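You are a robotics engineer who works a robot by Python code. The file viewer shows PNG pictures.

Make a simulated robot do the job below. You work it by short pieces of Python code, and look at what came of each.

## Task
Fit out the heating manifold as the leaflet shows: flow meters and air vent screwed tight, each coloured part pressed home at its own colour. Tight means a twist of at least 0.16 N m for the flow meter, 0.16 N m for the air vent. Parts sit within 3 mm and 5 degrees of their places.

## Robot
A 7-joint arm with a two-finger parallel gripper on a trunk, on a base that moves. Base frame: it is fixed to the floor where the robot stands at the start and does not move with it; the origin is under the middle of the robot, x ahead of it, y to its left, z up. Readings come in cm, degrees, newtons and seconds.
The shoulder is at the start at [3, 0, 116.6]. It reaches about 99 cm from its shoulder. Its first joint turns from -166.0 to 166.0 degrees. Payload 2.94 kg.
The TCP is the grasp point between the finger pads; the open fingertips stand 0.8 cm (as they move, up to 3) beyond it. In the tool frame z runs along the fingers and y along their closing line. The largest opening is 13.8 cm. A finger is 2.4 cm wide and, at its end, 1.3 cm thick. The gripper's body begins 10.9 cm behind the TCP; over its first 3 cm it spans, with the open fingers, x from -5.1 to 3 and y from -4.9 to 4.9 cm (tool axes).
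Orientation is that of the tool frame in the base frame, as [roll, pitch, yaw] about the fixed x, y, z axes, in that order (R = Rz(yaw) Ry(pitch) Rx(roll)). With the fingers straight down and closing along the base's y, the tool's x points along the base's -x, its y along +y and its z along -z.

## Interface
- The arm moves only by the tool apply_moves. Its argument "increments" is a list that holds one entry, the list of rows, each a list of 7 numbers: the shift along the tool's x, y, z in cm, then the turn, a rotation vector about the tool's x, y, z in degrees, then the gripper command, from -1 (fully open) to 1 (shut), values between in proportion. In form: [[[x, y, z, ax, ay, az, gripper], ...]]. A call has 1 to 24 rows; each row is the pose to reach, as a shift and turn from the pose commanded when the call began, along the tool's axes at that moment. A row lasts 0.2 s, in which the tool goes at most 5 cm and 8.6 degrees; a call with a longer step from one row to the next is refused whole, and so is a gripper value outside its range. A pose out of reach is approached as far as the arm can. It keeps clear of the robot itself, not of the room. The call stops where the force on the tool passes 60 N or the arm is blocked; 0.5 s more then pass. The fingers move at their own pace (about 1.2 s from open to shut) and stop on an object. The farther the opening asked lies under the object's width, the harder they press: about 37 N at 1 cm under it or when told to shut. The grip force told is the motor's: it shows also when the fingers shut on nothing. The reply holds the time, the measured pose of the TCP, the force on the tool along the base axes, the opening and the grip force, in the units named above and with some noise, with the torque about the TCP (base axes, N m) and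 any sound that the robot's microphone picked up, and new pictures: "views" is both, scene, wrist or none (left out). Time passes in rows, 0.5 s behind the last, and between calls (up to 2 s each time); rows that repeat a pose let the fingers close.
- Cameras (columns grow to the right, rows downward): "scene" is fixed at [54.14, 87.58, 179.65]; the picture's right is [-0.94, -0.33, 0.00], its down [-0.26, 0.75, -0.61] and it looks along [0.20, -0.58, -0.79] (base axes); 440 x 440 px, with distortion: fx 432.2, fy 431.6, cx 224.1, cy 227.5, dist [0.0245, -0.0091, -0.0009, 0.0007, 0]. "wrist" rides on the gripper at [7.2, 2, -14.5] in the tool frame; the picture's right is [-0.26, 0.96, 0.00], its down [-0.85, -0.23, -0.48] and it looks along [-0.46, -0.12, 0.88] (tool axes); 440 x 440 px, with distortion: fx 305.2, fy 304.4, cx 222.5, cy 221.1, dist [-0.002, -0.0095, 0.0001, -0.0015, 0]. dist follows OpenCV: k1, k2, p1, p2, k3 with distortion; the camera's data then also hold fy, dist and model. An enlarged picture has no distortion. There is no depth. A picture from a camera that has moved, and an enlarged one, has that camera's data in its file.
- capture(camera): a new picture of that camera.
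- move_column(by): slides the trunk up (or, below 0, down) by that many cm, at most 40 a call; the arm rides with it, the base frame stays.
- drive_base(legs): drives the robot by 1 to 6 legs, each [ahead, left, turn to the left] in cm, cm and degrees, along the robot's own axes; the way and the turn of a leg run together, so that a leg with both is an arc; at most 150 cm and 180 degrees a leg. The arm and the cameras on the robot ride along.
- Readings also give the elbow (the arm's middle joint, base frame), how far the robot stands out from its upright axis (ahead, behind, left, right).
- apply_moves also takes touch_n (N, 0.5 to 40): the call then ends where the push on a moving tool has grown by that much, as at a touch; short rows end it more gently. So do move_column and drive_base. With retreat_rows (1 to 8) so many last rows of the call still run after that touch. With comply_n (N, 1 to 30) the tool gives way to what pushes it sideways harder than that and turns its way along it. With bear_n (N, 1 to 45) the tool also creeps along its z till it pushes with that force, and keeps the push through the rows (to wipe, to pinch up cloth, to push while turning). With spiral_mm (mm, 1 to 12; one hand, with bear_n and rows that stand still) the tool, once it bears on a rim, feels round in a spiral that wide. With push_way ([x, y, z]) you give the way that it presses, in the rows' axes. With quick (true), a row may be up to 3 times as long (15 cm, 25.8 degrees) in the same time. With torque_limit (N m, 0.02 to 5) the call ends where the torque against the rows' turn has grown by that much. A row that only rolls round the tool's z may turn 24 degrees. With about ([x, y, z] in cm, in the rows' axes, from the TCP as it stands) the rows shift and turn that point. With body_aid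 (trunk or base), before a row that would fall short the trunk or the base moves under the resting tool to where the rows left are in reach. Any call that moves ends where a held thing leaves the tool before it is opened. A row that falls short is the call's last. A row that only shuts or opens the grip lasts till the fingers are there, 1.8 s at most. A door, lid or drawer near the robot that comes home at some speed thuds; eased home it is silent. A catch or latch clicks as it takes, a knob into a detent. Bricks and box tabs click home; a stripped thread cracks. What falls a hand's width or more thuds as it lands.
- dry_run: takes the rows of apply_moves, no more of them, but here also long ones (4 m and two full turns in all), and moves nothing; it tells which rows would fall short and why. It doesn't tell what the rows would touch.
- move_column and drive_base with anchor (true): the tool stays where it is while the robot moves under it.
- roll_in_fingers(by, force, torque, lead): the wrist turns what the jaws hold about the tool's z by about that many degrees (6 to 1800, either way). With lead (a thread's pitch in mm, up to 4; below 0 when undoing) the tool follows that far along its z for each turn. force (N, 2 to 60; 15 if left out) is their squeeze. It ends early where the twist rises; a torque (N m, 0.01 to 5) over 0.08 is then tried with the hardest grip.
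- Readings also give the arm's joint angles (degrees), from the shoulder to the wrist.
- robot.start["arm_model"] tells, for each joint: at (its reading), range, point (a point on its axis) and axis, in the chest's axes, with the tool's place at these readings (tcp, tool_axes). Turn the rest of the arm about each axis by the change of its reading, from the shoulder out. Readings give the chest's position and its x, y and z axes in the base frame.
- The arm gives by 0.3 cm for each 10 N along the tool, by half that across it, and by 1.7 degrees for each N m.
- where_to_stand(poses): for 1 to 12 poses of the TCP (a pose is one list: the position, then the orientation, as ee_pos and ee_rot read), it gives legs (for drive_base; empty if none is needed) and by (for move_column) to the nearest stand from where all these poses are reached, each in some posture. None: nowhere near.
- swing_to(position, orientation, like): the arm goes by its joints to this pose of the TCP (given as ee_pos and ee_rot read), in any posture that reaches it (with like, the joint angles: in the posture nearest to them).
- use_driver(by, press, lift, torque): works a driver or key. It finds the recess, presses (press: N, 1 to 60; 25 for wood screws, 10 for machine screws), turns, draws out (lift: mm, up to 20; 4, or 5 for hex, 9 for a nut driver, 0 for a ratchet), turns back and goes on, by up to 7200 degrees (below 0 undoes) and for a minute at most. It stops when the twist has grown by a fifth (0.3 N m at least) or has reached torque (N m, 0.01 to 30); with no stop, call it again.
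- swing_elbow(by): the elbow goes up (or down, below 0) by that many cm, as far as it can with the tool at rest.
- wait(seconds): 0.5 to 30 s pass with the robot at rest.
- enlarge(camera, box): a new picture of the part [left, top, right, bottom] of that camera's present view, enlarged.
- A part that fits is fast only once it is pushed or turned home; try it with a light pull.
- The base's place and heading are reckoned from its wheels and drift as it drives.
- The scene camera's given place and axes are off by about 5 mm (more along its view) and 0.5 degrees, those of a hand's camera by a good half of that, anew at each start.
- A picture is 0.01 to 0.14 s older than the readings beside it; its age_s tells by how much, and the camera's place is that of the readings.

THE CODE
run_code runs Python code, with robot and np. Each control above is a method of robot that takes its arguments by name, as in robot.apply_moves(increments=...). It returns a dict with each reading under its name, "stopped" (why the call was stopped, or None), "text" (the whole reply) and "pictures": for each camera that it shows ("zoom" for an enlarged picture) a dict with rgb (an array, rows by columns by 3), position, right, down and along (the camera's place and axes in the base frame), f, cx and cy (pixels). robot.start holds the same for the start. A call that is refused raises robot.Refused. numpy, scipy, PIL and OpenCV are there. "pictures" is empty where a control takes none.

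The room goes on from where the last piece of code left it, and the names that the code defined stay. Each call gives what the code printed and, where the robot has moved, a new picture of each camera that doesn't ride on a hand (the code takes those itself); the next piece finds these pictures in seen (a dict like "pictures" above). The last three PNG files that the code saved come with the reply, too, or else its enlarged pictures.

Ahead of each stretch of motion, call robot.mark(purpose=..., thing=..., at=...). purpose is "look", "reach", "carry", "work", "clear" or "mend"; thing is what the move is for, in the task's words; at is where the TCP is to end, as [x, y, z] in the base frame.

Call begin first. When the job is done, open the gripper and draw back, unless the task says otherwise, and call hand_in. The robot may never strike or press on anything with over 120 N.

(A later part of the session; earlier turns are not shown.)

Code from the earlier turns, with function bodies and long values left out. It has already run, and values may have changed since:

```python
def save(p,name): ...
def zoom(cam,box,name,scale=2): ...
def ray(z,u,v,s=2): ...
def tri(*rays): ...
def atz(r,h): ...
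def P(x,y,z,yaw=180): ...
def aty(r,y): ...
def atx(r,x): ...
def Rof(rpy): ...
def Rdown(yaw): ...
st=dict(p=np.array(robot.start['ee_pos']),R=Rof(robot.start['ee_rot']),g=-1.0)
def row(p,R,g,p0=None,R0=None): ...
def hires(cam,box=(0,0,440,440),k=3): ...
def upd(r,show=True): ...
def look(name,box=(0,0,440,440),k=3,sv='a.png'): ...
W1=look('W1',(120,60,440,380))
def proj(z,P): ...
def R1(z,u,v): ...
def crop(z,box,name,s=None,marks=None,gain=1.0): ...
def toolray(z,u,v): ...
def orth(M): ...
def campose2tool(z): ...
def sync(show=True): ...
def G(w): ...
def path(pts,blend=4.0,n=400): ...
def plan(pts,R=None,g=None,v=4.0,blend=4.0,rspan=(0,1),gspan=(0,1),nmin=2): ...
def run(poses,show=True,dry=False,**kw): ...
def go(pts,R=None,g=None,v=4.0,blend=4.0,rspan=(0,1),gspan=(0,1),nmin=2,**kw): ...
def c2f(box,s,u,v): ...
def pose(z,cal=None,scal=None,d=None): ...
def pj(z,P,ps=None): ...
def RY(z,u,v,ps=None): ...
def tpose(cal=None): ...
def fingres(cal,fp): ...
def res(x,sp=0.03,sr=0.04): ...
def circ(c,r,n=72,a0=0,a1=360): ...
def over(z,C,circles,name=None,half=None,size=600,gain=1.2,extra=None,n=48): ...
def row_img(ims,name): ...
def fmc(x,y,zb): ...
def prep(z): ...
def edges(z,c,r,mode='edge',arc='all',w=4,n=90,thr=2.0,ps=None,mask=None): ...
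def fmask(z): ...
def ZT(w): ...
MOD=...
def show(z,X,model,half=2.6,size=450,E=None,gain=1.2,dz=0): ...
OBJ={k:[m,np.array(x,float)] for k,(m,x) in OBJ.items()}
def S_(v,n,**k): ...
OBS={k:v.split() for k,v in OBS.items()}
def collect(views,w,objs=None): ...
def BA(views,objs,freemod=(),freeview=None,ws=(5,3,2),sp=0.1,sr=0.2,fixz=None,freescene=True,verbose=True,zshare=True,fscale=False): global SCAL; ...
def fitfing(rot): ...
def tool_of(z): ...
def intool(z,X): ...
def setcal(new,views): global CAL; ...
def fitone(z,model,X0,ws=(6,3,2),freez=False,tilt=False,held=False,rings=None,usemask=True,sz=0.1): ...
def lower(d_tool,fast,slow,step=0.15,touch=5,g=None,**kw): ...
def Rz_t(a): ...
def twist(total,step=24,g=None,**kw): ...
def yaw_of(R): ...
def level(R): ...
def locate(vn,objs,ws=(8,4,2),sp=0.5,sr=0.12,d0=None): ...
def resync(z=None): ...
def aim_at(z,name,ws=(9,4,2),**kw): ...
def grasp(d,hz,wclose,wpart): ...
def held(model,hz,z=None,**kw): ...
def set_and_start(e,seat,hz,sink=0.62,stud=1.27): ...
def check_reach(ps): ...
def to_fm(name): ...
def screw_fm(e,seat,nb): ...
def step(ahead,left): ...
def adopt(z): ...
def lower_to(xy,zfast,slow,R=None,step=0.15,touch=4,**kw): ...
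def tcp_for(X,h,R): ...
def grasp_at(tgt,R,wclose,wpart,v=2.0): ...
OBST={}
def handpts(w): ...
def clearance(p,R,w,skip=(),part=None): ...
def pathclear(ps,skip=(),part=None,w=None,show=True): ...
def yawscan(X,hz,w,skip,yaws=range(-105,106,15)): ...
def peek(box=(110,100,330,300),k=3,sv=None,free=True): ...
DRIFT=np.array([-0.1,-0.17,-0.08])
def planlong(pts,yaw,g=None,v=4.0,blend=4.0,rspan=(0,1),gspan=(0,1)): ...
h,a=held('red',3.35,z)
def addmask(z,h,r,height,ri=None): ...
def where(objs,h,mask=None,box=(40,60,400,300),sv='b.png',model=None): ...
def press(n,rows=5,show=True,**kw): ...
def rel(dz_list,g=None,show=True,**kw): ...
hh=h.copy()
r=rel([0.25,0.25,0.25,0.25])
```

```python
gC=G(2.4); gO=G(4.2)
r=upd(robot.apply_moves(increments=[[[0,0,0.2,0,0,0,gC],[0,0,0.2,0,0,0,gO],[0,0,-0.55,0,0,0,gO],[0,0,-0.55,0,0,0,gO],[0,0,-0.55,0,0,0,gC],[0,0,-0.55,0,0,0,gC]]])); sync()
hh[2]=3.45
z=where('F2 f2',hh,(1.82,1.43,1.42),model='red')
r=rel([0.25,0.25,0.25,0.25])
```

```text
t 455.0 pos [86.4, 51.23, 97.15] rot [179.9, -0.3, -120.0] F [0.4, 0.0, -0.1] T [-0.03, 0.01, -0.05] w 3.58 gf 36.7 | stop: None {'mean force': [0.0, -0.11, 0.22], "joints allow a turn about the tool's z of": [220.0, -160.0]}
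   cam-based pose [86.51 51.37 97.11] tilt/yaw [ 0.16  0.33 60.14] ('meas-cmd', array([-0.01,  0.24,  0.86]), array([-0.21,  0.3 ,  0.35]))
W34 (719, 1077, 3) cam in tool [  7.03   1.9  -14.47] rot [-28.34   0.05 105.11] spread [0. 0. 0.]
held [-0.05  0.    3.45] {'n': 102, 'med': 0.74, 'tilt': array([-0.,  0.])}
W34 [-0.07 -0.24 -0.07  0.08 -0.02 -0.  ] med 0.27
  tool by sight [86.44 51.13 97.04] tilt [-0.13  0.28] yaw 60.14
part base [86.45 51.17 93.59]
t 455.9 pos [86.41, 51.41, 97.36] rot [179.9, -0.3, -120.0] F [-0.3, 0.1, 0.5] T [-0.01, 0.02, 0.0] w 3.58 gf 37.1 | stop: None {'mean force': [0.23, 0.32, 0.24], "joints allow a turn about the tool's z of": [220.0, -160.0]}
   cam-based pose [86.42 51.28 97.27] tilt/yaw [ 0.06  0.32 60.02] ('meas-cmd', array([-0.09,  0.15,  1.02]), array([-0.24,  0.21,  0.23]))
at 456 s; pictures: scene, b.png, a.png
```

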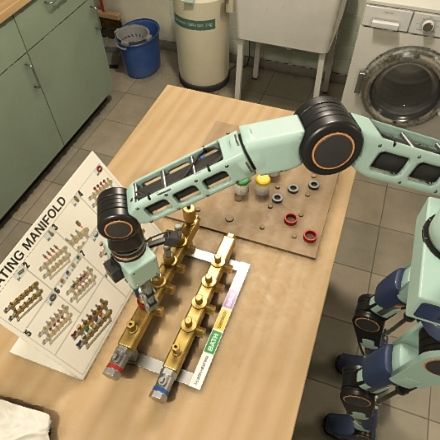

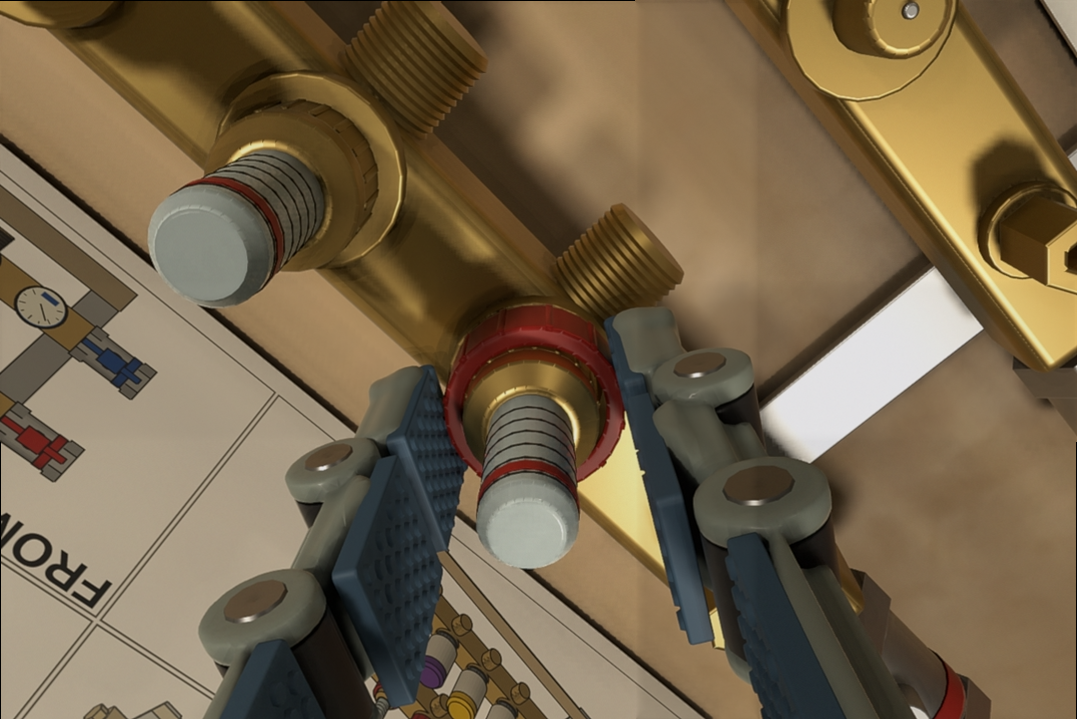

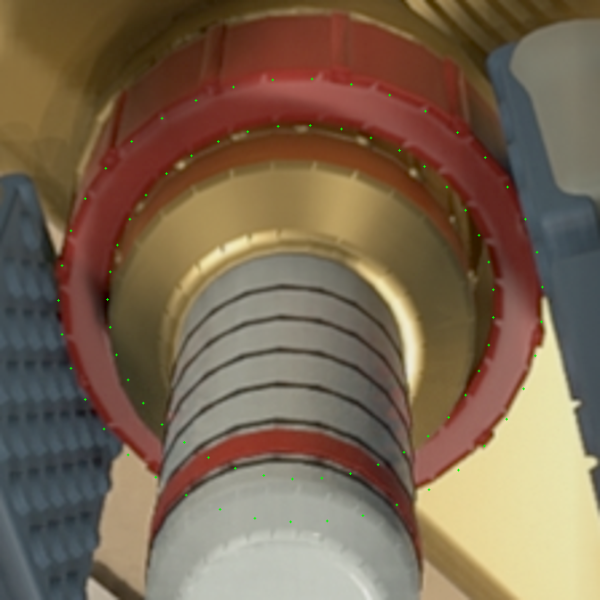

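```python
adopt(z); st['pc'][2]+=0.25; st['g']=gC
R=level(st['Rc']); T=tcp_for(OBJ['f1'][1],[-0.05,0,3.53],R)
robot.mark(purpose='carry',thing='red ring',at=list(T))
r=run([(T,R,gC),(T,R,gC),(T,R,G(4.8))])
OBST['R1']=(OBJ['f1'][1][0],OBJ['f1'][1][1],1.82,93.5,94.9)
def to_part(name,yaw,w,hover,thing,via=None,up=105.0,rspan=(0.2,0.8),v=4.0,skip=(),hz=3.4,need=0.3):
    X=OBJ[name][1]; p=st['pc']
    pts=[[p[0],p[1],up]]+(via or [])+[[X[0],X[1],X[2]+hover+6],[X[0],X[1],X[2]+hover]]
    ps=planlong(pts,yaw,G(w),v=v,blend=[2.2]+[5]*len(via or [])+[4],rspan=rspan,gspan=(0.25,0.6))
    c=pathclear(ps,skip=skip); assert c>need and check_reach(ps)
    robot.mark(purpose='reach',thing=thing,at=[X[0],X[1],X[2]+hz]); run(ps)
    z=peek(sv='b.png'); d,a=aim_at(z,name); row_img([a],'a.png'); return z,d
BARS=[n for n in OBST if n.startswith(('bar','fo','ao','fl','afl'))]
z,d=to_part('rr3',60,4.8,6.4,'red ring',via=[[78,40,105]],up=105.5,skip=BARS)
```

```text
t 456.8 pos [86.38, 51.26, 97.12] rot [179.9, -0.1, -120.0] F [0.7, 0.0, 0.0] T [0.01, -0.01, 0.03] w 4.87 gf 0.1 | stop: None {'mean force': [0.01, -0.13, -0.07], "joints allow a turn about the tool's z of": [220.0, -160.0]}
   cam-based pose [86.5  51.28 96.95] tilt/yaw [-0.01  0.14 60.18] ('meas-cmd', array([ 0.02,  0.2 , -0.05]), array([-0.13,  0.06,  0.04]))
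rows 20 least clearance 0.58 to R1 at row 0
t 461.1 pos [63.2, 11.04, 91.64] rot [-179.9, -0.1, -119.9] F [-0.9, -0.2, -0.3] T [0.03, 0.04, 0.0] w 4.83 gf 0.2 | stop: None {"joints allow a turn about the tool's z of": [310.0, -150.0]}
   cam-based pose [63.25 11.03 91.67] tilt/yaw [-0.11  0.03 60.27] ('meas-cmd', array([0.12, 0.08, 0.18]), array([-0.09, -0.08,  0.27]))
W35 (599, 658, 3) cam in tool [  7.21   1.89 -14.52] rot [-28.45   0.   105.08] spread [0. 0. 0.]
rr3 seen at [63.24 10.86 85.09] map [63.14 10.94 85.09] {'n': 165, 'med': 0.53, 'tilt': array([-0.,  0.])} from tool [ 0.1  -0.08 -6.4 ]
at 461 s; pictures: scene, b.png, a.png
```

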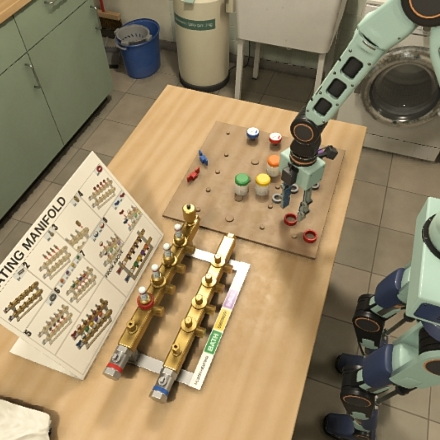

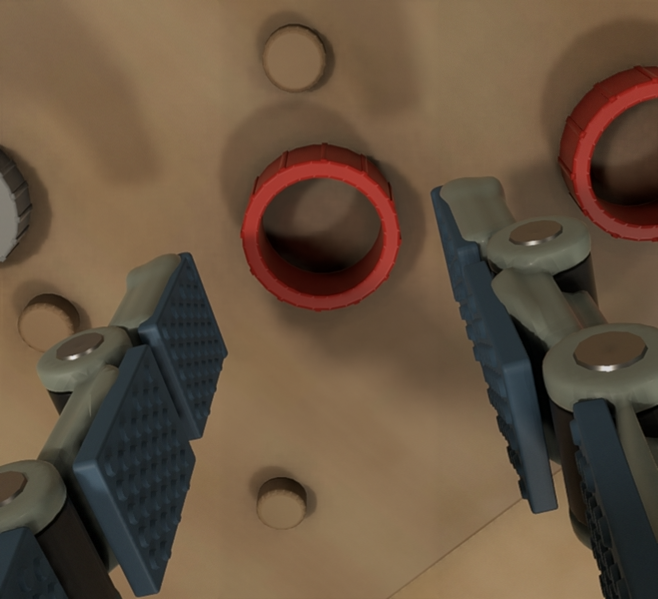

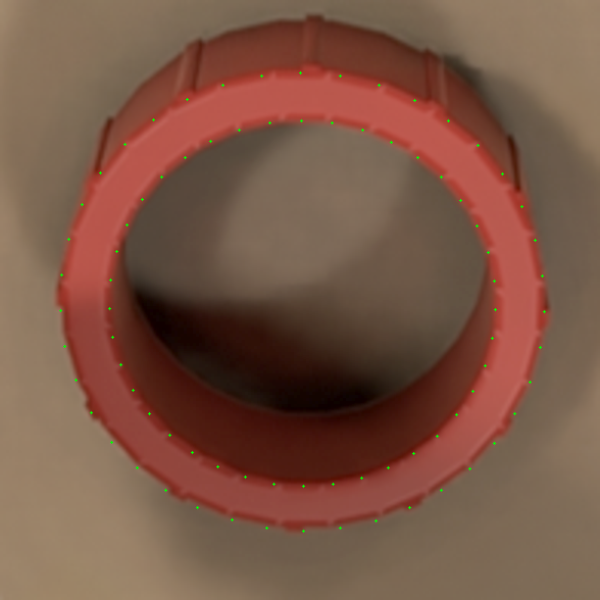

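```python
def ring_to_fm(name,d,k,yaw_pick,via,nb,yaw=60):
    tgt=st['pc']+d+[0,0,3.35]
    r=grasp_at(tgt,Rdown(yaw_pick),2.4,3.6); assert 3.3<r['width']<3.8
    OBST.pop(name,None); X=OBJ['f'+k][1]; p=st['pc']
    ps=planlong([[p[0],p[1],97]]+via+[[X[0],X[1],106],[X[0],X[1],104.2]],yaw,blend=[5]*(1+len(via))+[1.2],rspan=(0.2,0.85))
    assert pathclear(ps,part=(1.82,3.4,1.9),w=3.6)>0.5 and check_reach(ps)
    robot.mark(purpose='carry',thing='red ring',at=[X[0],X[1],X[2]+3.4]); run(ps)
    z=peek((40,60,400,300),sv='b.png'); h,a=held('red',3.42,z); addmask(z,h,1.82,1.43,1.42)
    locate(z['name'],nb,ws=(6,3,2)); 
    Xf,info,b=fitone(z,'fm',OBJ['F'+k][1],ws=(3,2)); print(Xf,info,OBJ['F'+k][1]); row_img([a,b],'a.png')
    assert np.linalg.norm(tool_of(z)[0]-st['pc'])<0.35 and np.linalg.norm(Xf-OBJ['F'+k][1])<0.08
    adopt(z); T=tcp_for([Xf[0],Xf[1],X[2]],h,level(st['Rc']))
    r=lower_to(T,T[2]+0.6,1.2,step=0.13,touch=6); gap=st['pc'][2]+DRIFT[2]-T[2]; print('gap',gap)
    assert r['stopped'] and abs(gap)<0.25
    st['pc'][2]+=DRIFT[2]
    run([(st['pc'],st['Rc'],G(4.8))]); OBST['R'+k]=(X[0],X[1],1.82,93.5,94.9)
ring_to_fm('rr3',d,'2',60,[[78,36,106]],'F2 F3 f2 f3')
```

```text
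t 463.0 pos [63.24, 11.05, 88.67] rot [-179.9, 0.0, -120.0] F [0.0, 0.3, -0.3] T [-0.02, 0.03, -0.02] w 3.62 gf 36.9 | stop: None {'mean force': [-0.04, 0.14, -0.28], "joints allow a turn about the tool's z of": [310.0, -160.0]}
   cam-based pose [63.22 11.01 88.55] tilt/yaw [-0.29  0.16 60.1 ] ('meas-cmd', array([-0.01,  0.15,  0.11]), array([-0.28, -0.17,  0.1 ]))
rows 17 least clearance 1.21 to peg60_8 at row 0
t 466.8 pos [86.42, 45.28, 104.27] rot [-179.8, -0.1, -120.0] F [-0.2, 0.0, 0.1] T [-0.01, 0.03, -0.02] w 3.62 gf 36.9 | stop: None {"joints allow a turn about the tool's z of": [230.0, -150.0]}
   cam-based pose [ 86.55  45.38 104.33] tilt/yaw [-0.1  -0.01 60.14] ('meas-cmd', array([0.11, 0.26, 0.13]), array([-0.04, -0.09,  0.14]))
W36 (719, 1077, 3) cam in tool [  7.08   1.86 -14.55] rot [-28.46   0.13 105.11] spread [0. 0. 0.]
held [0.05 0.01 3.42] {'n': 132, 'med': 0.46, 'tilt': array([-0.,  0.])}
W36 [-0.08 -0.25 -0.13 -0.   -0.16 -0.17] med 0.3
  tool by sight [ 86.46  45.13 104.2 ] tilt [-0.04 -0.24] yaw 59.97
[86.43 45.12 93.5 ] {'n': 97, 'med': 0.2, 'tilt': array([ 0., -0.])} [86.44 45.12 93.5 ]
t 471.9 pos [86.33, 45.29, 97.04] rot [-179.8, -0.1, -120.0] F [0.6, -0.3, -0.7] T [0.02, 0.01, 0.02] w 3.62 gf 37.2 | stop: stopped in row 23: the force on the tool changed by as much as was asked; the commanded pose now lies on the row's line, as far along as the tool got {"joints allow a turn about the tool's z of": [230.0, -160.0], 'stopped in row 23': "the force on the tool changed by as much as was asked; the commanded pose now lies on the row's line, as far along as the tool got"}
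   cam-based pose [86.47 45.36 97.05] tilt/yaw [-0.2   0.1  60.03] ('meas-cmd', array([0.01, 0.2 , 0.77]), array([-0.19, -0.12,  0.07]))
gap 0.07929555679127986
t 472.4 pos [86.33, 45.28, 97.04] rot [-179.8, -0.1, -120.0] F [0.0, 0.2, -0.7] T [-0.03, 0.01, -0.01] w 4.75 gf 0.0 | stop: None {'mean force': [0.35, -0.33, 0.05], "joints allow a turn about the tool's z of": [230.0, -160.0]}
   cam-based pose [86.47 45.36 97.05] tilt/yaw [-0.2   0.11 60.04] ('meas-cmd', array([0.01, 0.2 , 0.09]), array([-0.2 , -0.12,  0.07]))
at 472 s; pictures: scene, b.png, a.png
```

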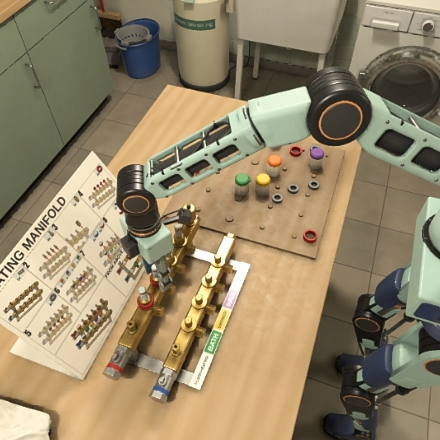

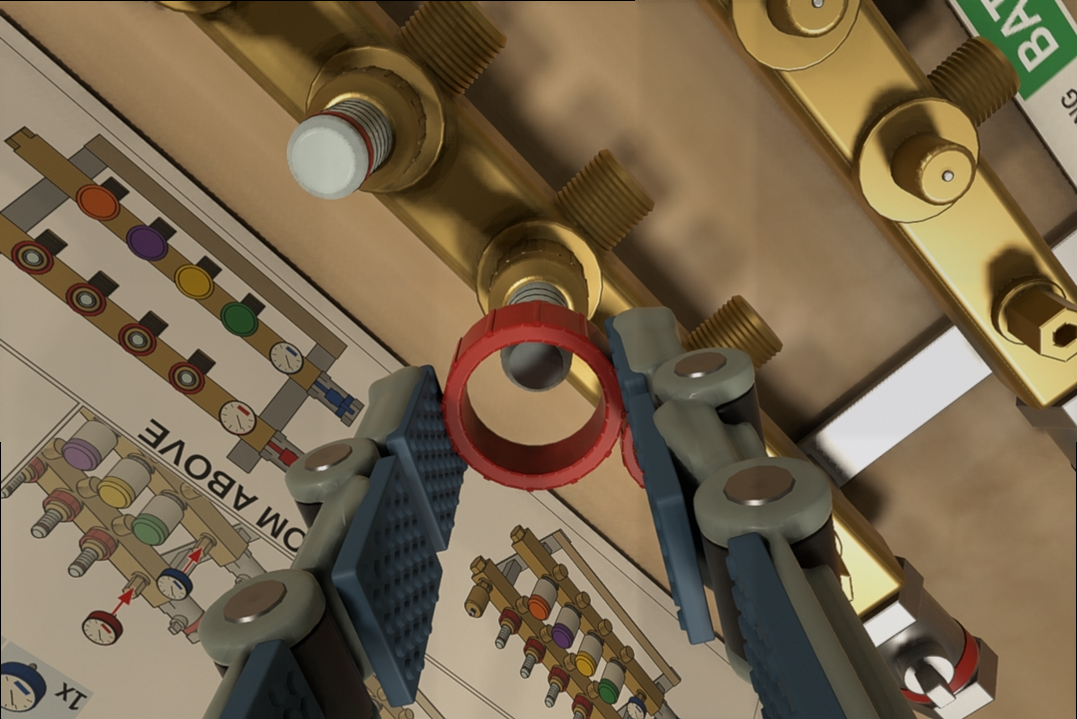

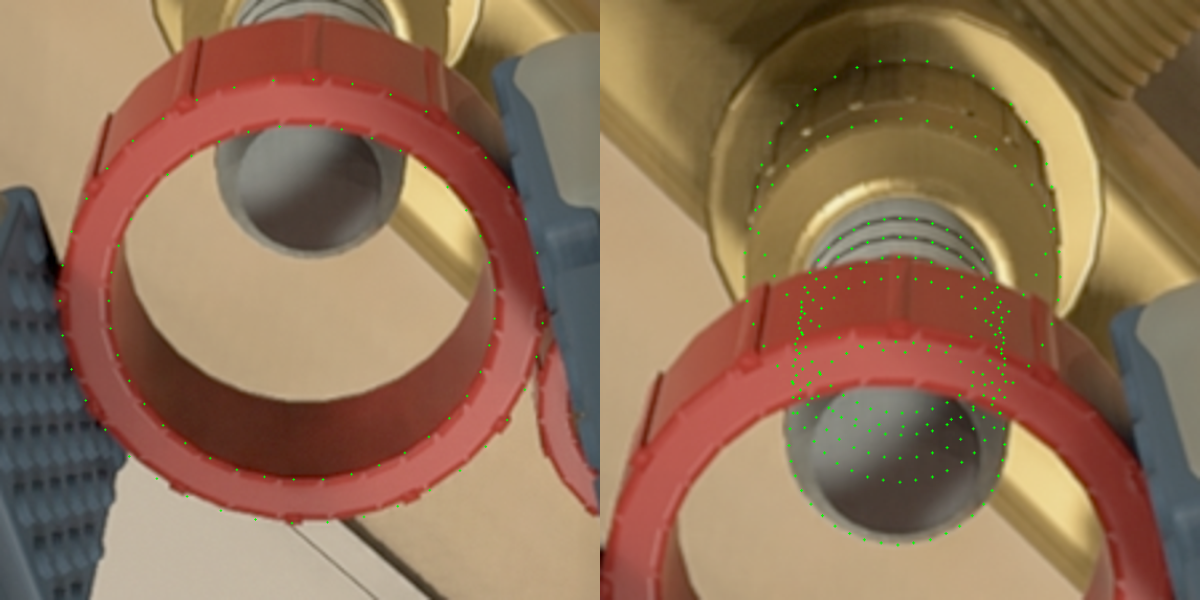

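```python
z,d=to_part('rr4',55,4.8,6.4,'red ring',via=[[78,36,105]],up=105.5,skip=BARS)
assert np.linalg.norm(d[:2])<0.35
ring_to_fm('rr4',d,'3',55,[[77,32,106]],'F3 F4 f3 f4',yaw=55)
```

```text
rows 19 least clearance 0.58 to R2 at row 0
t 476.6 pos [56.76, 15.0, 91.63] rot [179.8, 0.0, -124.8] F [-0.5, 0.1, -0.6] T [-0.02, -0.05, -0.01] w 4.75 gf 0.1 | stop: None {"joints allow a turn about the tool's z of": [310.0, -170.0]}
   cam-based pose [56.73 15.08 91.62] tilt/yaw [ 0.12 -0.08 55.27] ('meas-cmd', array([-0.02,  0.18,  0.13]), array([0.14, 0.05, 0.27]))
W37 (599, 658, 3) cam in tool [  7.18   2.04 -14.47] rot [-28.48  -0.06 105.18] spread [0. 0. 0.]
rr4 seen at [56.82 14.74 85.09] map [56.75 14.89 85.09] {'n': 168, 'med': 0.55, 'tilt': array([-0.,  0.])} from tool [ 0.06 -0.15 -6.4 ]
t 478.4 pos [56.57, 14.98, 88.64] rot [179.9, 0.0, -124.9] F [-0.1, -0.7, 0.2] T [-0.02, -0.02, -0.01] w 3.59 gf 37.0 | stop: None {'mean force': [0.01, 0.08, 0.05], "joints allow a turn about the tool's z of": [310.0, -170.0]}
   cam-based pose [56.82 14.99 88.59] tilt/yaw [ 0.14 -0.01 55.13] ('meas-cmd', array([0.  , 0.25, 0.15]), array([0.09, 0.11, 0.13]))
rows 16 least clearance 1.40 to peg60_16 at row 0
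t 482.0 pos [86.35, 39.31, 104.31] rot [-179.9, -0.1, -125.0] F [-0.2, -0.9, 0.6] T [-0.04, 0.0, 0.01] w 3.59 gf 36.7 | stop: None {"joints allow a turn about the tool's z of": [230.0, -160.0]}
   cam-based pose [ 86.43  39.31 104.22] tilt/yaw [-0.11  0.06 55.08] ('meas-cmd', array([0.07, 0.2 , 0.02]), array([-0.12, -0.05,  0.08]))
W38 (719, 1077, 3) cam in tool [  7.16   1.89 -14.4 ] rot [-28.42  -0.   105.17] spread [0. 0. 0.]
held [0.   0.02 3.42] {'n': 132, 'med': 0.63, 'tilt': array([0., 0.])}
W38 [-0.08 -0.18 -0.    0.04 -0.12 -0.19] med 0.27
  tool by sight [ 86.35  39.14 104.21] tilt [-0.08 -0.17] yaw 54.88
[86.37 39.12 93.49] {'n': 108, 'med': 0.24, 'tilt': array([ 0., -0.])} [86.37 39.11 93.49]
t 486.9 pos [86.27, 39.3, 97.16] rot [180.0, -0.1, -125.0] F [0.0, -0.3, 0.2] T [0.03, -0.01, 0.01] w 3.59 gf 37.2 | stop: stopped in row 22: the force on the tool changed by as much as was asked; the commanded pose now lies on the row's line, as far along as the tool got {"joints allow a turn about the tool's z of": [240.0, -160.0], 'stopped in row 22': "the force on the tool changed by as much as was asked; the commanded pose now lies on the row's line, as far along as the tool got"}
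   cam-based pose [86.4  39.25 97.13] tilt/yaw [-0.09  0.16 55.05] ('meas-cmd', array([0.01, 0.14, 0.85]), array([-0.18,  0.02,  0.16]))
gap 0.18656860086075255
t 487.5 pos [86.27, 39.3, 97.15] rot [180.0, -0.1, -125.0] F [0.0, 0.2, -0.1] T [-0.03, 0.02, 0.0] w 4.76 gf 0.0 | stop: None {'mean force': [0.07, -0.07, -0.02], "joints allow a turn about the tool's z of": [240.0, -160.0]}
   cam-based pose [86.39 39.25 97.13] tilt/yaw [-0.07  0.17 55.05] ('meas-cmd', array([0.01, 0.14, 0.06]), array([-0.19,  0.04,  0.17]))
at 488 s; pictures: scene, b.png, a.png
```

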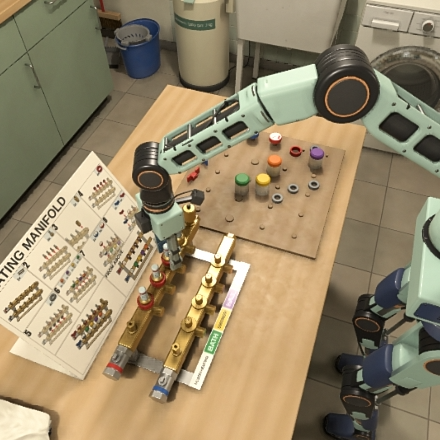

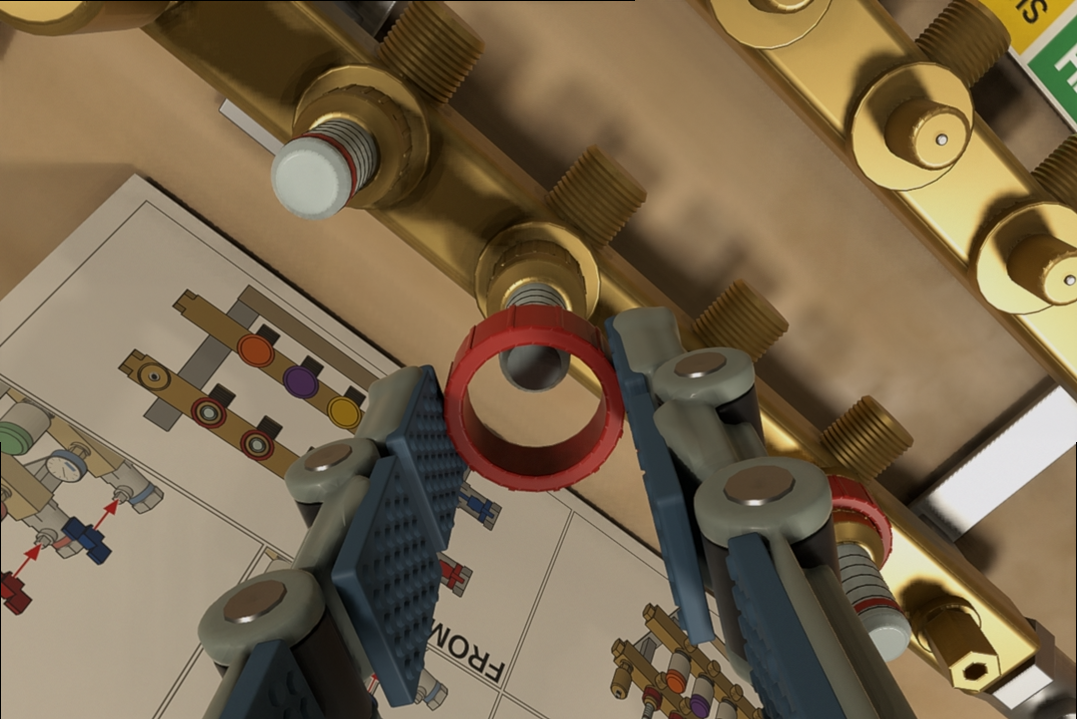

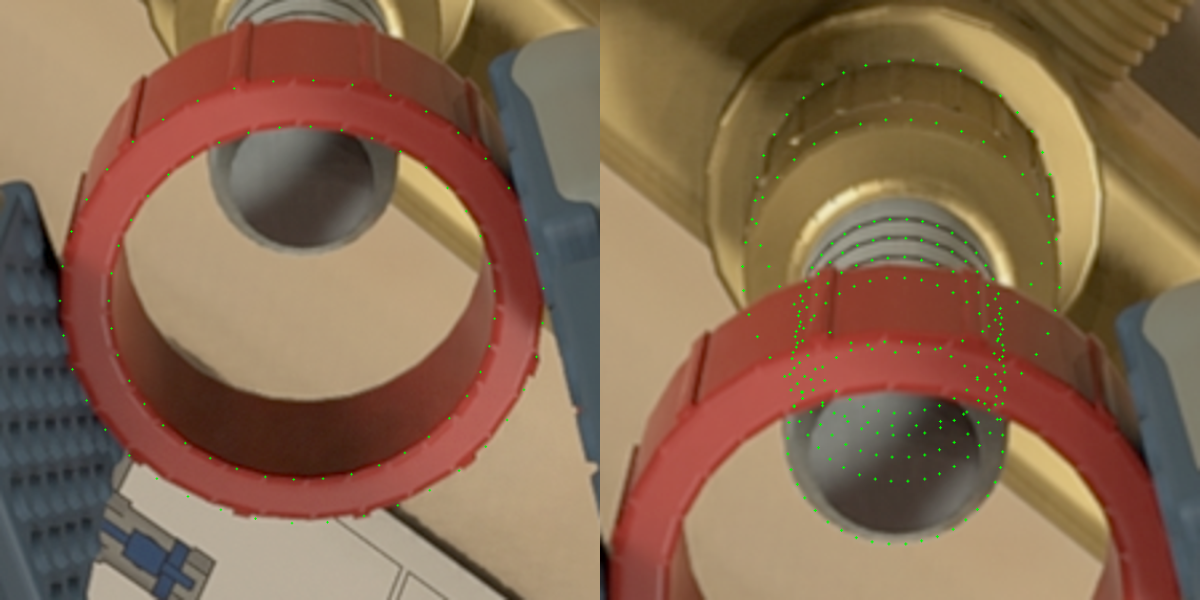

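```python
z=peek((40,60,400,300),sv='b.png'); locate(z['name'],'F4 f4 F3',ws=(4,3,2))
Xr,info,a=fitone(z,'red',OBJ['f3'][1],freez=True,sz=0.5,ws=(5,3,2)); print(Xr,info,OBJ['f3'][1])
Z=hires('scene',(120,235,193,308),k=6)
cs=[(*OBJ['f'+k][1],1.8) for k in '123']+[(*(OBJ['f'+k][1]+[0,0,1.42]),1.78) for k in '123']
b=over(Z,OBJ['f2'][1]+[0,2,1],cs,half=8,size=900,n=30); save({'rgb':b},'c.png'); row_img([a],'a.png')
```

```text
W39 (719, 1077, 3) cam in tool [  7.15   1.85 -14.49] rot [-28.33  -0.09 105.2 ] spread [0. 0. 0.]
W39 [-0.07 -0.18 -0.09  0.13 -0.03 -0.17] med 0.24
  tool by sight [86.32 39.07 97.04] tilt [-0.06  0.01] yaw 54.88
[86.4  39.14 93.39] {'n': 124, 'med': 0.5, 'tilt': array([0., 0.])} [86.37 39.11 93.46]
at 488 s; pictures: b.png, c.png, a.png
```

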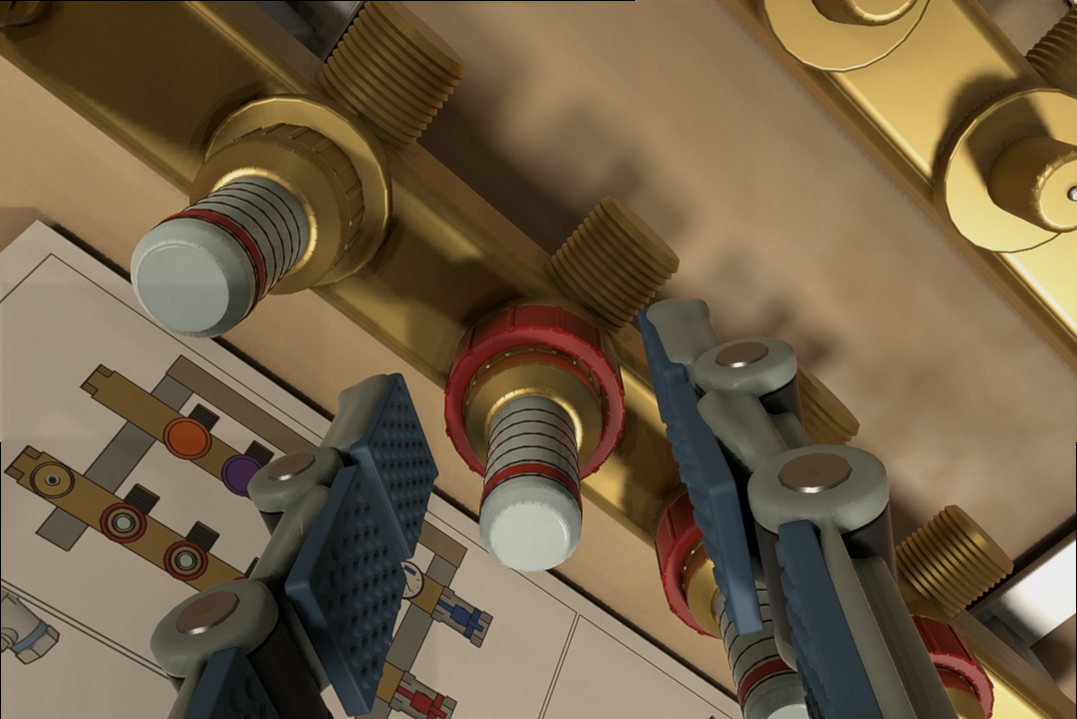

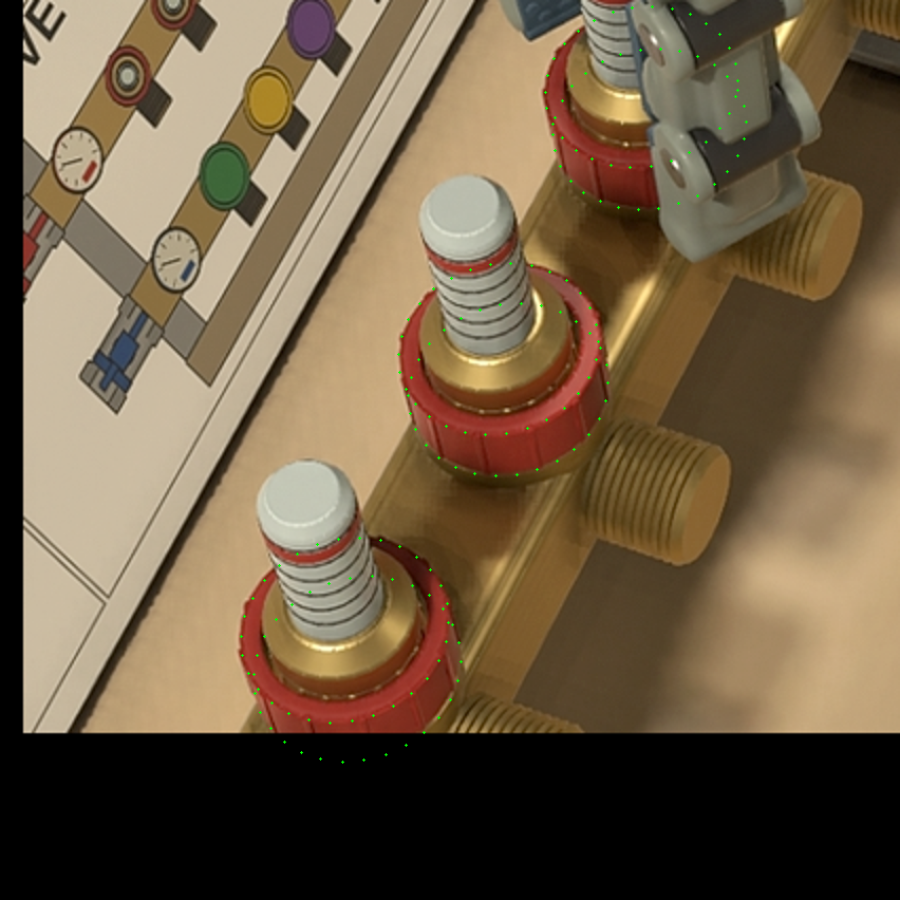

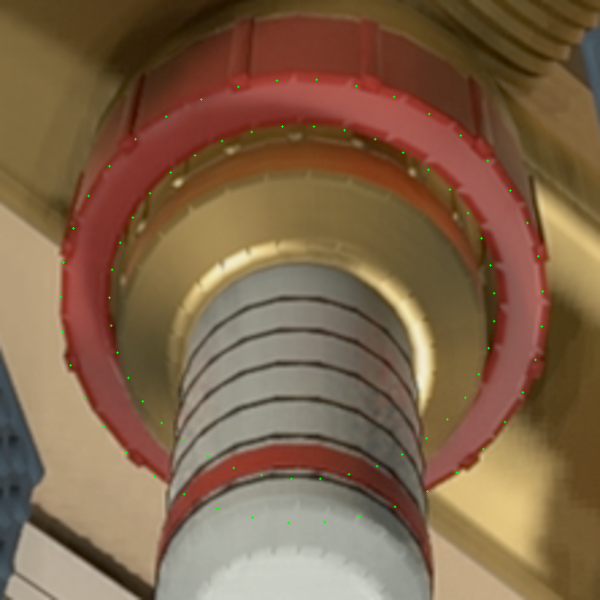

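```python
adopt(z)
z,d=to_part('rr2',20,4.7,6.4,'red ring',via=[[79,32,105]],up=105.5,skip=BARS)
assert np.linalg.norm(d[:2])<0.35
print(clearance(st['pc']+d+[0,0,3.35],Rdown(20),4.7,['rr2']))
ring_to_fm('rr2',d,'4',20,[[78,24,106]],'F4 f4 V',yaw=60)
```

```text
rows 24 least clearance 0.57 to R3 at row 0
t 492.7 pos [68.7, -16.16, 91.6] rot [179.7, -0.2, -159.8] F [-0.4, 0.1, 0.0] T [-0.01, -0.05, -0.05] w 4.76 gf 0.0 | stop: None {"joints allow a turn about the tool's z of": [270.0, -150.0]}
   cam-based pose [ 68.78 -16.15  91.57] tilt/yaw [ 0.24  0.28 20.26] ('meas-cmd', array([0.08, 0.17, 0.09]), array([0.13, 0.34, 0.25]))
W40 (599, 658, 3) cam in tool [  7.11   1.95 -14.48] rot [-28.32  -0.08 105.19] spread [0. 0. 0.]
rr2 seen at [ 68.81 -16.37  85.07] map [ 68.69 -16.32  85.07] {'n': 158, 'med': 0.58, 'tilt': array([-0.,  0.])} from tool [ 0.11 -0.04 -6.4 ]
(1.8419471446489424, 'sp1')
t 494.5 pos [68.87, -16.15, 88.56] rot [179.8, -0.2, -159.8] F [0.6, 1.1, -0.3] T [0.0, 0.01, 0.03] w 3.58 gf 37.1 | stop: None {'mean force': [0.15, -0.42, -0.19], "joints allow a turn about the tool's z of": [270.0, -150.0]}
   cam-based pose [ 68.77 -16.26  88.41] tilt/yaw [ 0.19  0.29 20.23] ('meas-cmd', array([-0.04,  0.1 , -0.02]), array([0.08, 0.33, 0.23]))
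rows 21 least clearance 0.81 to sp1 at row 0
t 499.1 pos [86.26, 33.34, 104.21] rot [179.9, 0.1, -120.0] F [-0.3, -0.3, 0.2] T [0.01, -0.03, 0.01] w 3.54 gf 37.1 | stop: None {"joints allow a turn about the tool's z of": [250.0, -150.0]}
   cam-based pose [ 86.48  33.25 104.29] tilt/yaw [ 0.09 -0.12 60.  ] ('meas-cmd', array([0.19, 0.14, 0.09]), array([0.15, 0.02, 0.  ]))
W41 (719, 1077, 3) cam in tool [  7.17   1.73 -14.58] rot [-28.4   -0.   105.25] spread [0. 0. 0.]
held [-0.03  0.01  3.42] {'n': 137, 'med': 0.5, 'tilt': array([-0.,  0.])}
W41 [-0.14 -0.14 -0.21  0.01  0.01 -0.11] med 0.29
  tool by sight [ 86.34  33.12 104.08] tilt [0.17 0.03] yaw 59.9
[86.29 33.12 93.5 ] {'n': 119, 'med': 0.23, 'tilt': array([ 0., -0.])} [86.29 33.12 93.5 ]
t 504.3 pos [86.24, 33.29, 97.07] rot [179.9, 0.1, -120.0] F [0.2, 1.0, 1.7] T [0.03, -0.03, -0.01] w 3.54 gf 37.1 | stop: stopped in row 24: the force on the tool changed by as much as was asked; the commanded pose now lies on the row's line, as far along as the tool got {"joints allow a turn about the tool's z of": [250.0, -150.0], 'stopped in row 24': "the force on the tool changed by as much as was asked; the commanded pose now lies on the row's line, as far along as the tool got"}
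   cam-based pose [86.29 33.41 97.02] tilt/yaw [ 0.18 -0.06 60.  ] ('meas-cmd', array([0.01, 0.31, 0.73]), array([0.15, 0.13, 0.1 ]))
gap 0.07660002451318348
t 505.0 pos [86.26, 33.25, 97.06] rot [179.9, 0.1, -120.0] F [0.1, -0.1, -1.2] T [-0.01, 0.01, 0.0] w 4.76 gf 0.1 | stop: None {'mean force': [0.04, -0.05, 0.02], "joints allow a turn about the tool's z of": [250.0, -150.0]}
   cam-based pose [86.31 33.37 97.02] tilt/yaw [ 0.2  -0.05 59.99] ('meas-cmd', array([0.03, 0.27, 0.05]), array([0.15, 0.15, 0.09]))
at 505 s; pictures: scene, b.png, a.png
```

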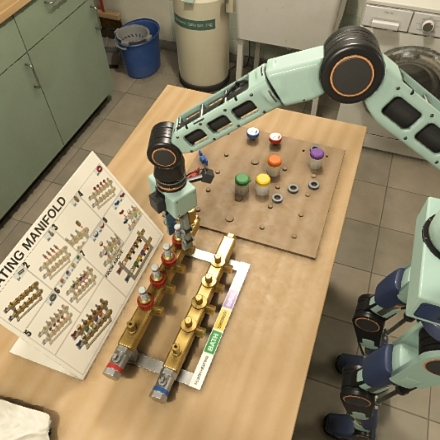

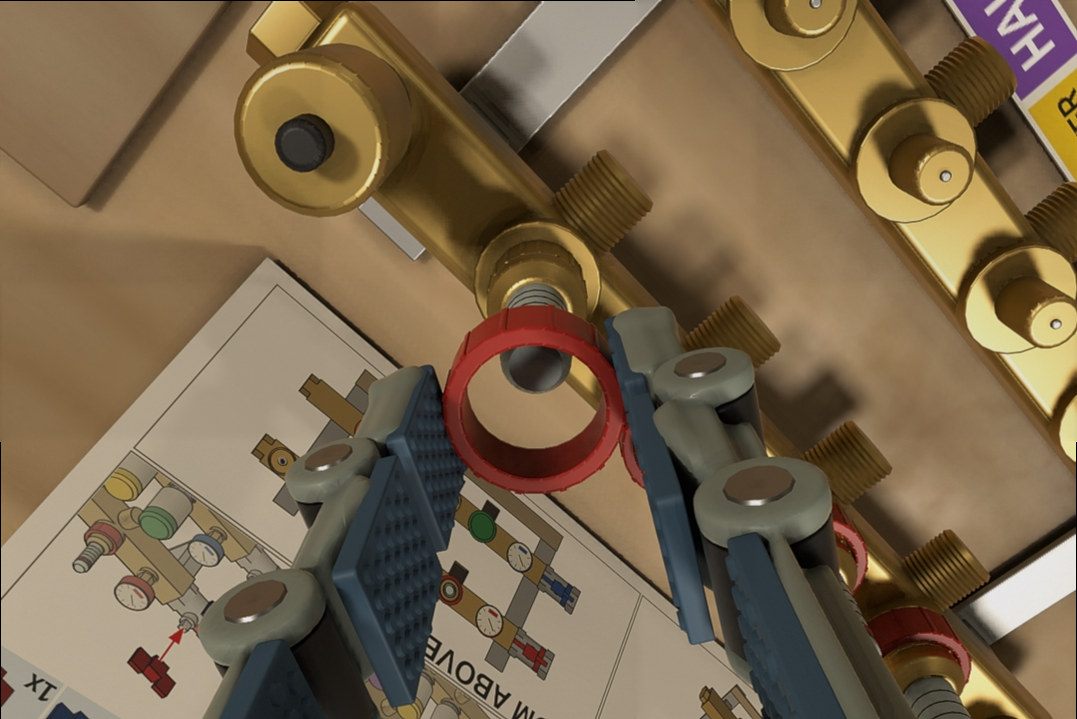

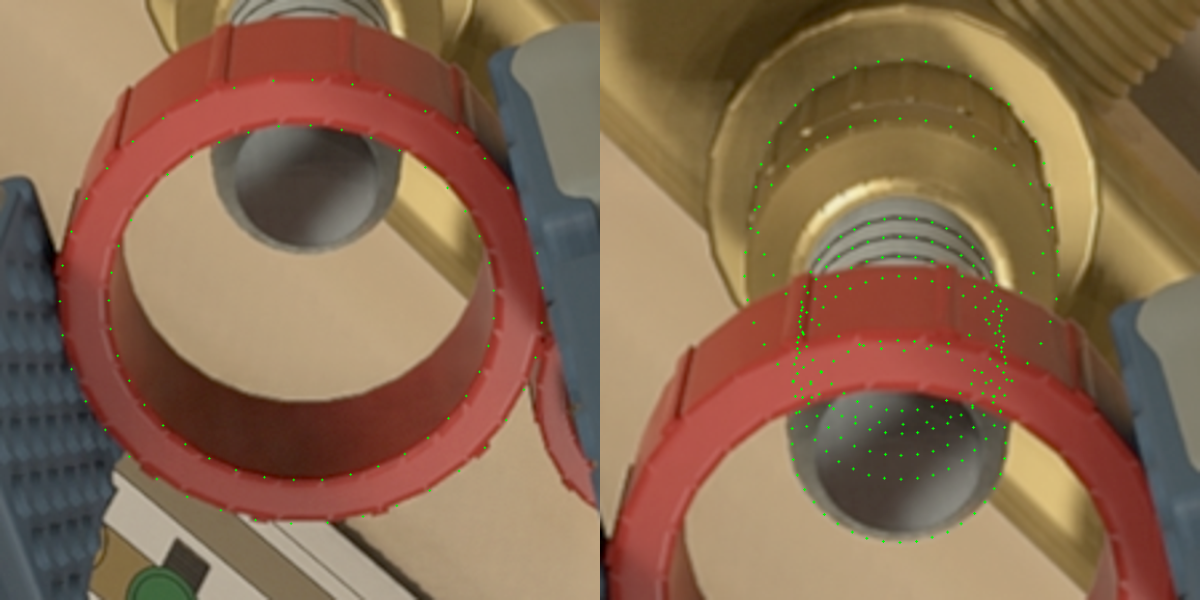

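```python
for n,(x,y) in {'peg69_8':(69.82,8.0),'peg69_0':(69.85,0.0),'peg69_-8':(69.88,-8.0),'peg60_0':(60.86,-0.02),'peg60_-8':(60.9,-8.02)}.items(): OBST[n]=(x,y,0.72,85,85.58)
for n in('g1','g2','g3','g4'):
    print(n,OBJ[n][1]); print('   ',yawscan(OBJ[n][1],3.27,4.1,[n]+(['g2'] if n=='g1' else []),range(-90,135,5)))
cs=[(*OBST[n][:2],85.55,OBST[n][2]) for n in OBST if n.startswith(('peg','sp'))]
row_img([over(W1,OBJ['g4'][1],cs,half=6,size=700,n=20),over(W1,OBJ['g1'][1]+[-1,-1,0],cs,half=7,size=700,n=20)],'a.png')
```

```text
g1 [68.77  4.51 85.08]
    -90:-1.1 -85:-1.0 -80:-0.7 -75:-0.3 -70:0.1 -65:0.4 -60:0.6 -55:0.3 -50:0.1 -45:-0.2 -40:-0.2 -35:-0.2 -30:-0.2 -25:-0.2 -20:-0.2 -15:-0.2 -10:-0.2 -5:-0.2 0:-0.2 5:-0.2 10:-0.2 15:0.0 20:0.3 25:0.4 30:0.1 35:-0.3 40:-0.7 45:-1.0 50:-1.1 55:-1.1 60:-1.0 65:-1.0 70:-1.0 75:-1.0 80:-1.0 85:-1.1 90:-1.1 95:-1.0 100:-0.7 105:-0.3 110:0.1 115:0.4 120:0.6 125:0.3 130:0.1
g2 [65.42 -0.68 85.08]
    -90:0.4 -85:0.4 -80:0.3 -75:0.4 -70:0.4 -65:0.2 -60:0.2 -55:0.3 -50:0.5 -45:0.8 -40:1.0 -35:1.1 -30:1.1 -25:1.0 -20:0.9 -15:0.9 -10:0.9 -5:1.0 0:1.1 5:1.3 10:1.6 15:1.8 20:2.1 25:1.9 30:1.7 35:1.4 40:1.2 45:0.9 50:0.6 55:0.4 60:0.3 65:0.4 70:0.4 75:0.2 80:0.2 85:0.3 90:0.4 95:0.4 100:0.3 105:0.4 110:0.4 115:0.2 120:0.2 125:0.3 130:0.5
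g3 [60.03 -4.17 85.09]
    -90:1.4 -85:1.2 -80:1.1 -75:1.1 -70:1.1 -65:1.2 -60:1.3 -55:1.0 -50:0.7 -45:0.4 -40:0.2 -35:0.0 -30:-0.0 -25:0.1 -20:0.1 -15:-0.1 -10:-0.2 -5:-0.2 0:-0.1 5:-0.1 10:-0.1 15:-0.1 20:-0.1 25:-0.2 30:-0.2 35:-0.2 40:-0.1 45:0.2 50:0.5 55:0.8 60:1.0 65:1.2 70:1.4 75:1.6 80:1.8 85:1.5 90:1.4 95:1.2 100:1.1 105:1.1 110:1.1 115:1.2 120:1.3 125:1.0 130:0.7
g4 [ 63.12 -19.42  85.08]
    -90:-0.2 -85:-0.3 -80:-0.1 -75:-0.1 -70:-0.1 -65:-0.1 -60:-0.1 -55:-0.2 -50:-0.2 -45:-0.2 -40:0.1 -35:0.4 -30:0.6 -25:0.5 -20:0.2 -15:-0.1 -10:-0.2 -5:-0.3 0:-0.2 5:-0.1 10:-0.1 15:-0.1 20:-0.1 25:-0.2 30:-0.3 35:-0.2 40:-0.0 45:0.2 50:0.4 55:0.4 60:0.6 65:0.6 70:0.6 75:0.6 80:0.4 85:0.1 90:-0.2 95:-0.3 100:-0.1 105:-0.1 110:-0.1 115:-0.1 120:-0.1 125:-0.2 130:-0.2
at 505 s; pictures: a.png
```

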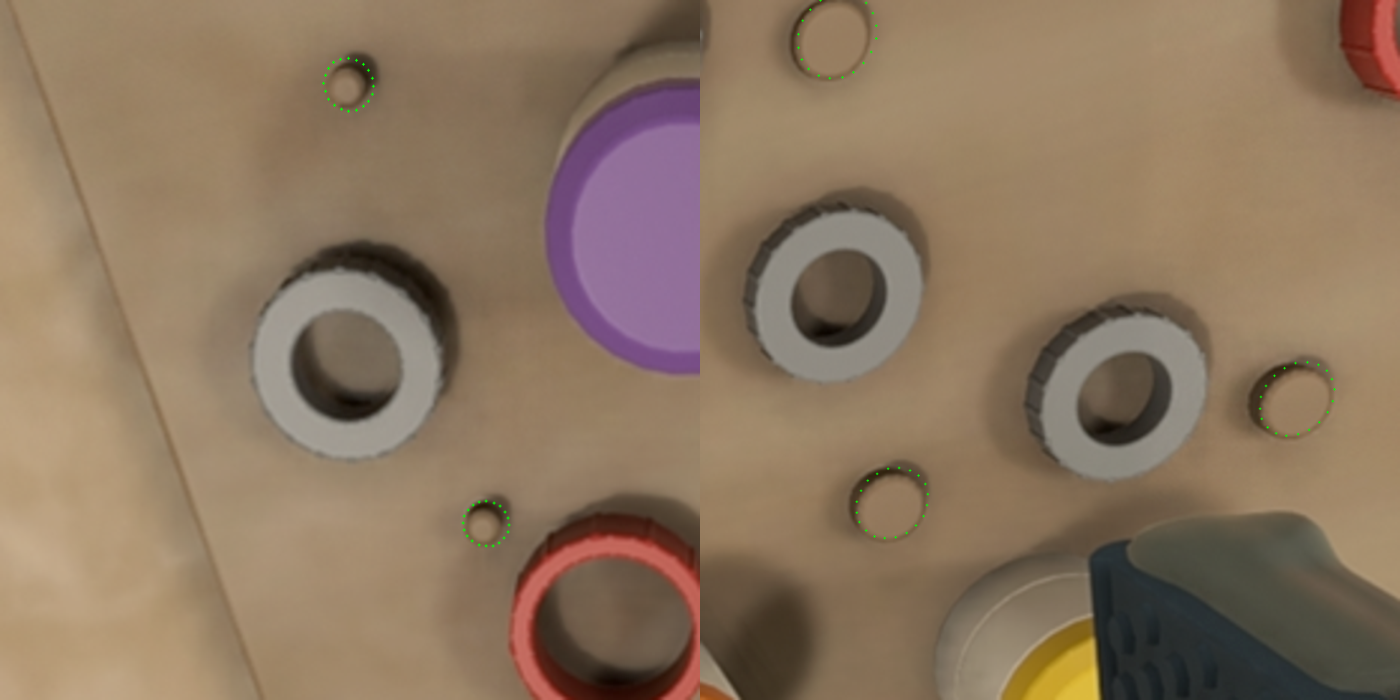

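```python
MOD['aseat']=dict(fl=[0,1.79,'dark',(0,180)],st=[2.05,0.8,'edge',(100,180)])
OBS['W36']=OBS['W36']+['a1','a2']; OBS['W38']=OBS['W38']+['a2','a1']; OBS['W41']=OBS['W41']+['a4','a3','a2']; OBS['W26']=OBS['W26']+['a1']
BA(['SC0','W6','W26','W36','W38','W41'],['a1','a2','a3','a4'],freemod=['aseat'],freeview=['W26','W36','W38','W41'],ws=(4,3,2),sp=0.5,sr=0.15)
row_img([S_('W36','a1'),S_('W41','a3'),S_('W6','a4'),S_('SC0','a2')],'c.png')
z,d=to_part('g3',75,4.3,6.4,'grey ring',via=[[80,28,105]],up=105.5,skip=BARS,hz=3.25)
```

```text
SC0  med 0.25
W6  med 0.25
W26 [-0.05 -0.2  -0.08  0.07 -0.22 -0.15] med 0.28
W36 [-0.09 -0.25 -0.14 -0.   -0.22 -0.21] med 0.3
W38 [-0.08 -0.18  0.01  0.1  -0.11 -0.22] med 0.29
W41 [-0.14 -0.14 -0.2   0.07  0.05 -0.16] med 0.38
a1 [76.5  51.23 89.91] [0.01 0.01 0.02] {'SC0st': (30, 1.6)}
a2 [76.43 45.22 89.92] [0.01 0.01 0.02] {'SC0st': (26, 0.7)}
a3 [76.35 39.23 89.94] [0.01 0.01 0.02] {'SC0st': (30, 1.1)}
a4 [76.28 33.24 89.95] [0.01 0.   0.02] {'SC0st': (33, 0.8)}
aseat {'fl': [0.0, 1.79], 'st': [2.17, 0.83]}
rows 20 least clearance 0.58 to R4 at row 0
t 509.3 pos [60.18, -4.19, 91.63] rot [-179.9, -0.1, -104.9] F [-0.4, 0.6, 0.0] T [0.02, -0.01, -0.02] w 4.36 gf 0.1 | stop: None {"joints allow a turn about the tool's z of": [340.0, -110.0]}
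   cam-based pose [60.1  -4.24 91.8 ] tilt/yaw [ 0.09  0.16 75.15] ('meas-cmd', array([ 0.07, -0.07,  0.31]), array([-0.13,  0.12,  0.15]))
W42 (599, 658, 3) cam in tool [  7.25   1.97 -14.68] rot [-28.27   0.16 105.2 ] spread [0. 0. 0.]
g3 seen at [60.07 -4.19 85.09] map [60.03 -4.17 85.09] {'n': 177, 'med': 0.53, 'tilt': array([-0.,  0.])} from tool [ 0.04 -0.02 -6.4 ]
at 509 s; pictures: scene, c.png, b.png, a.png
```

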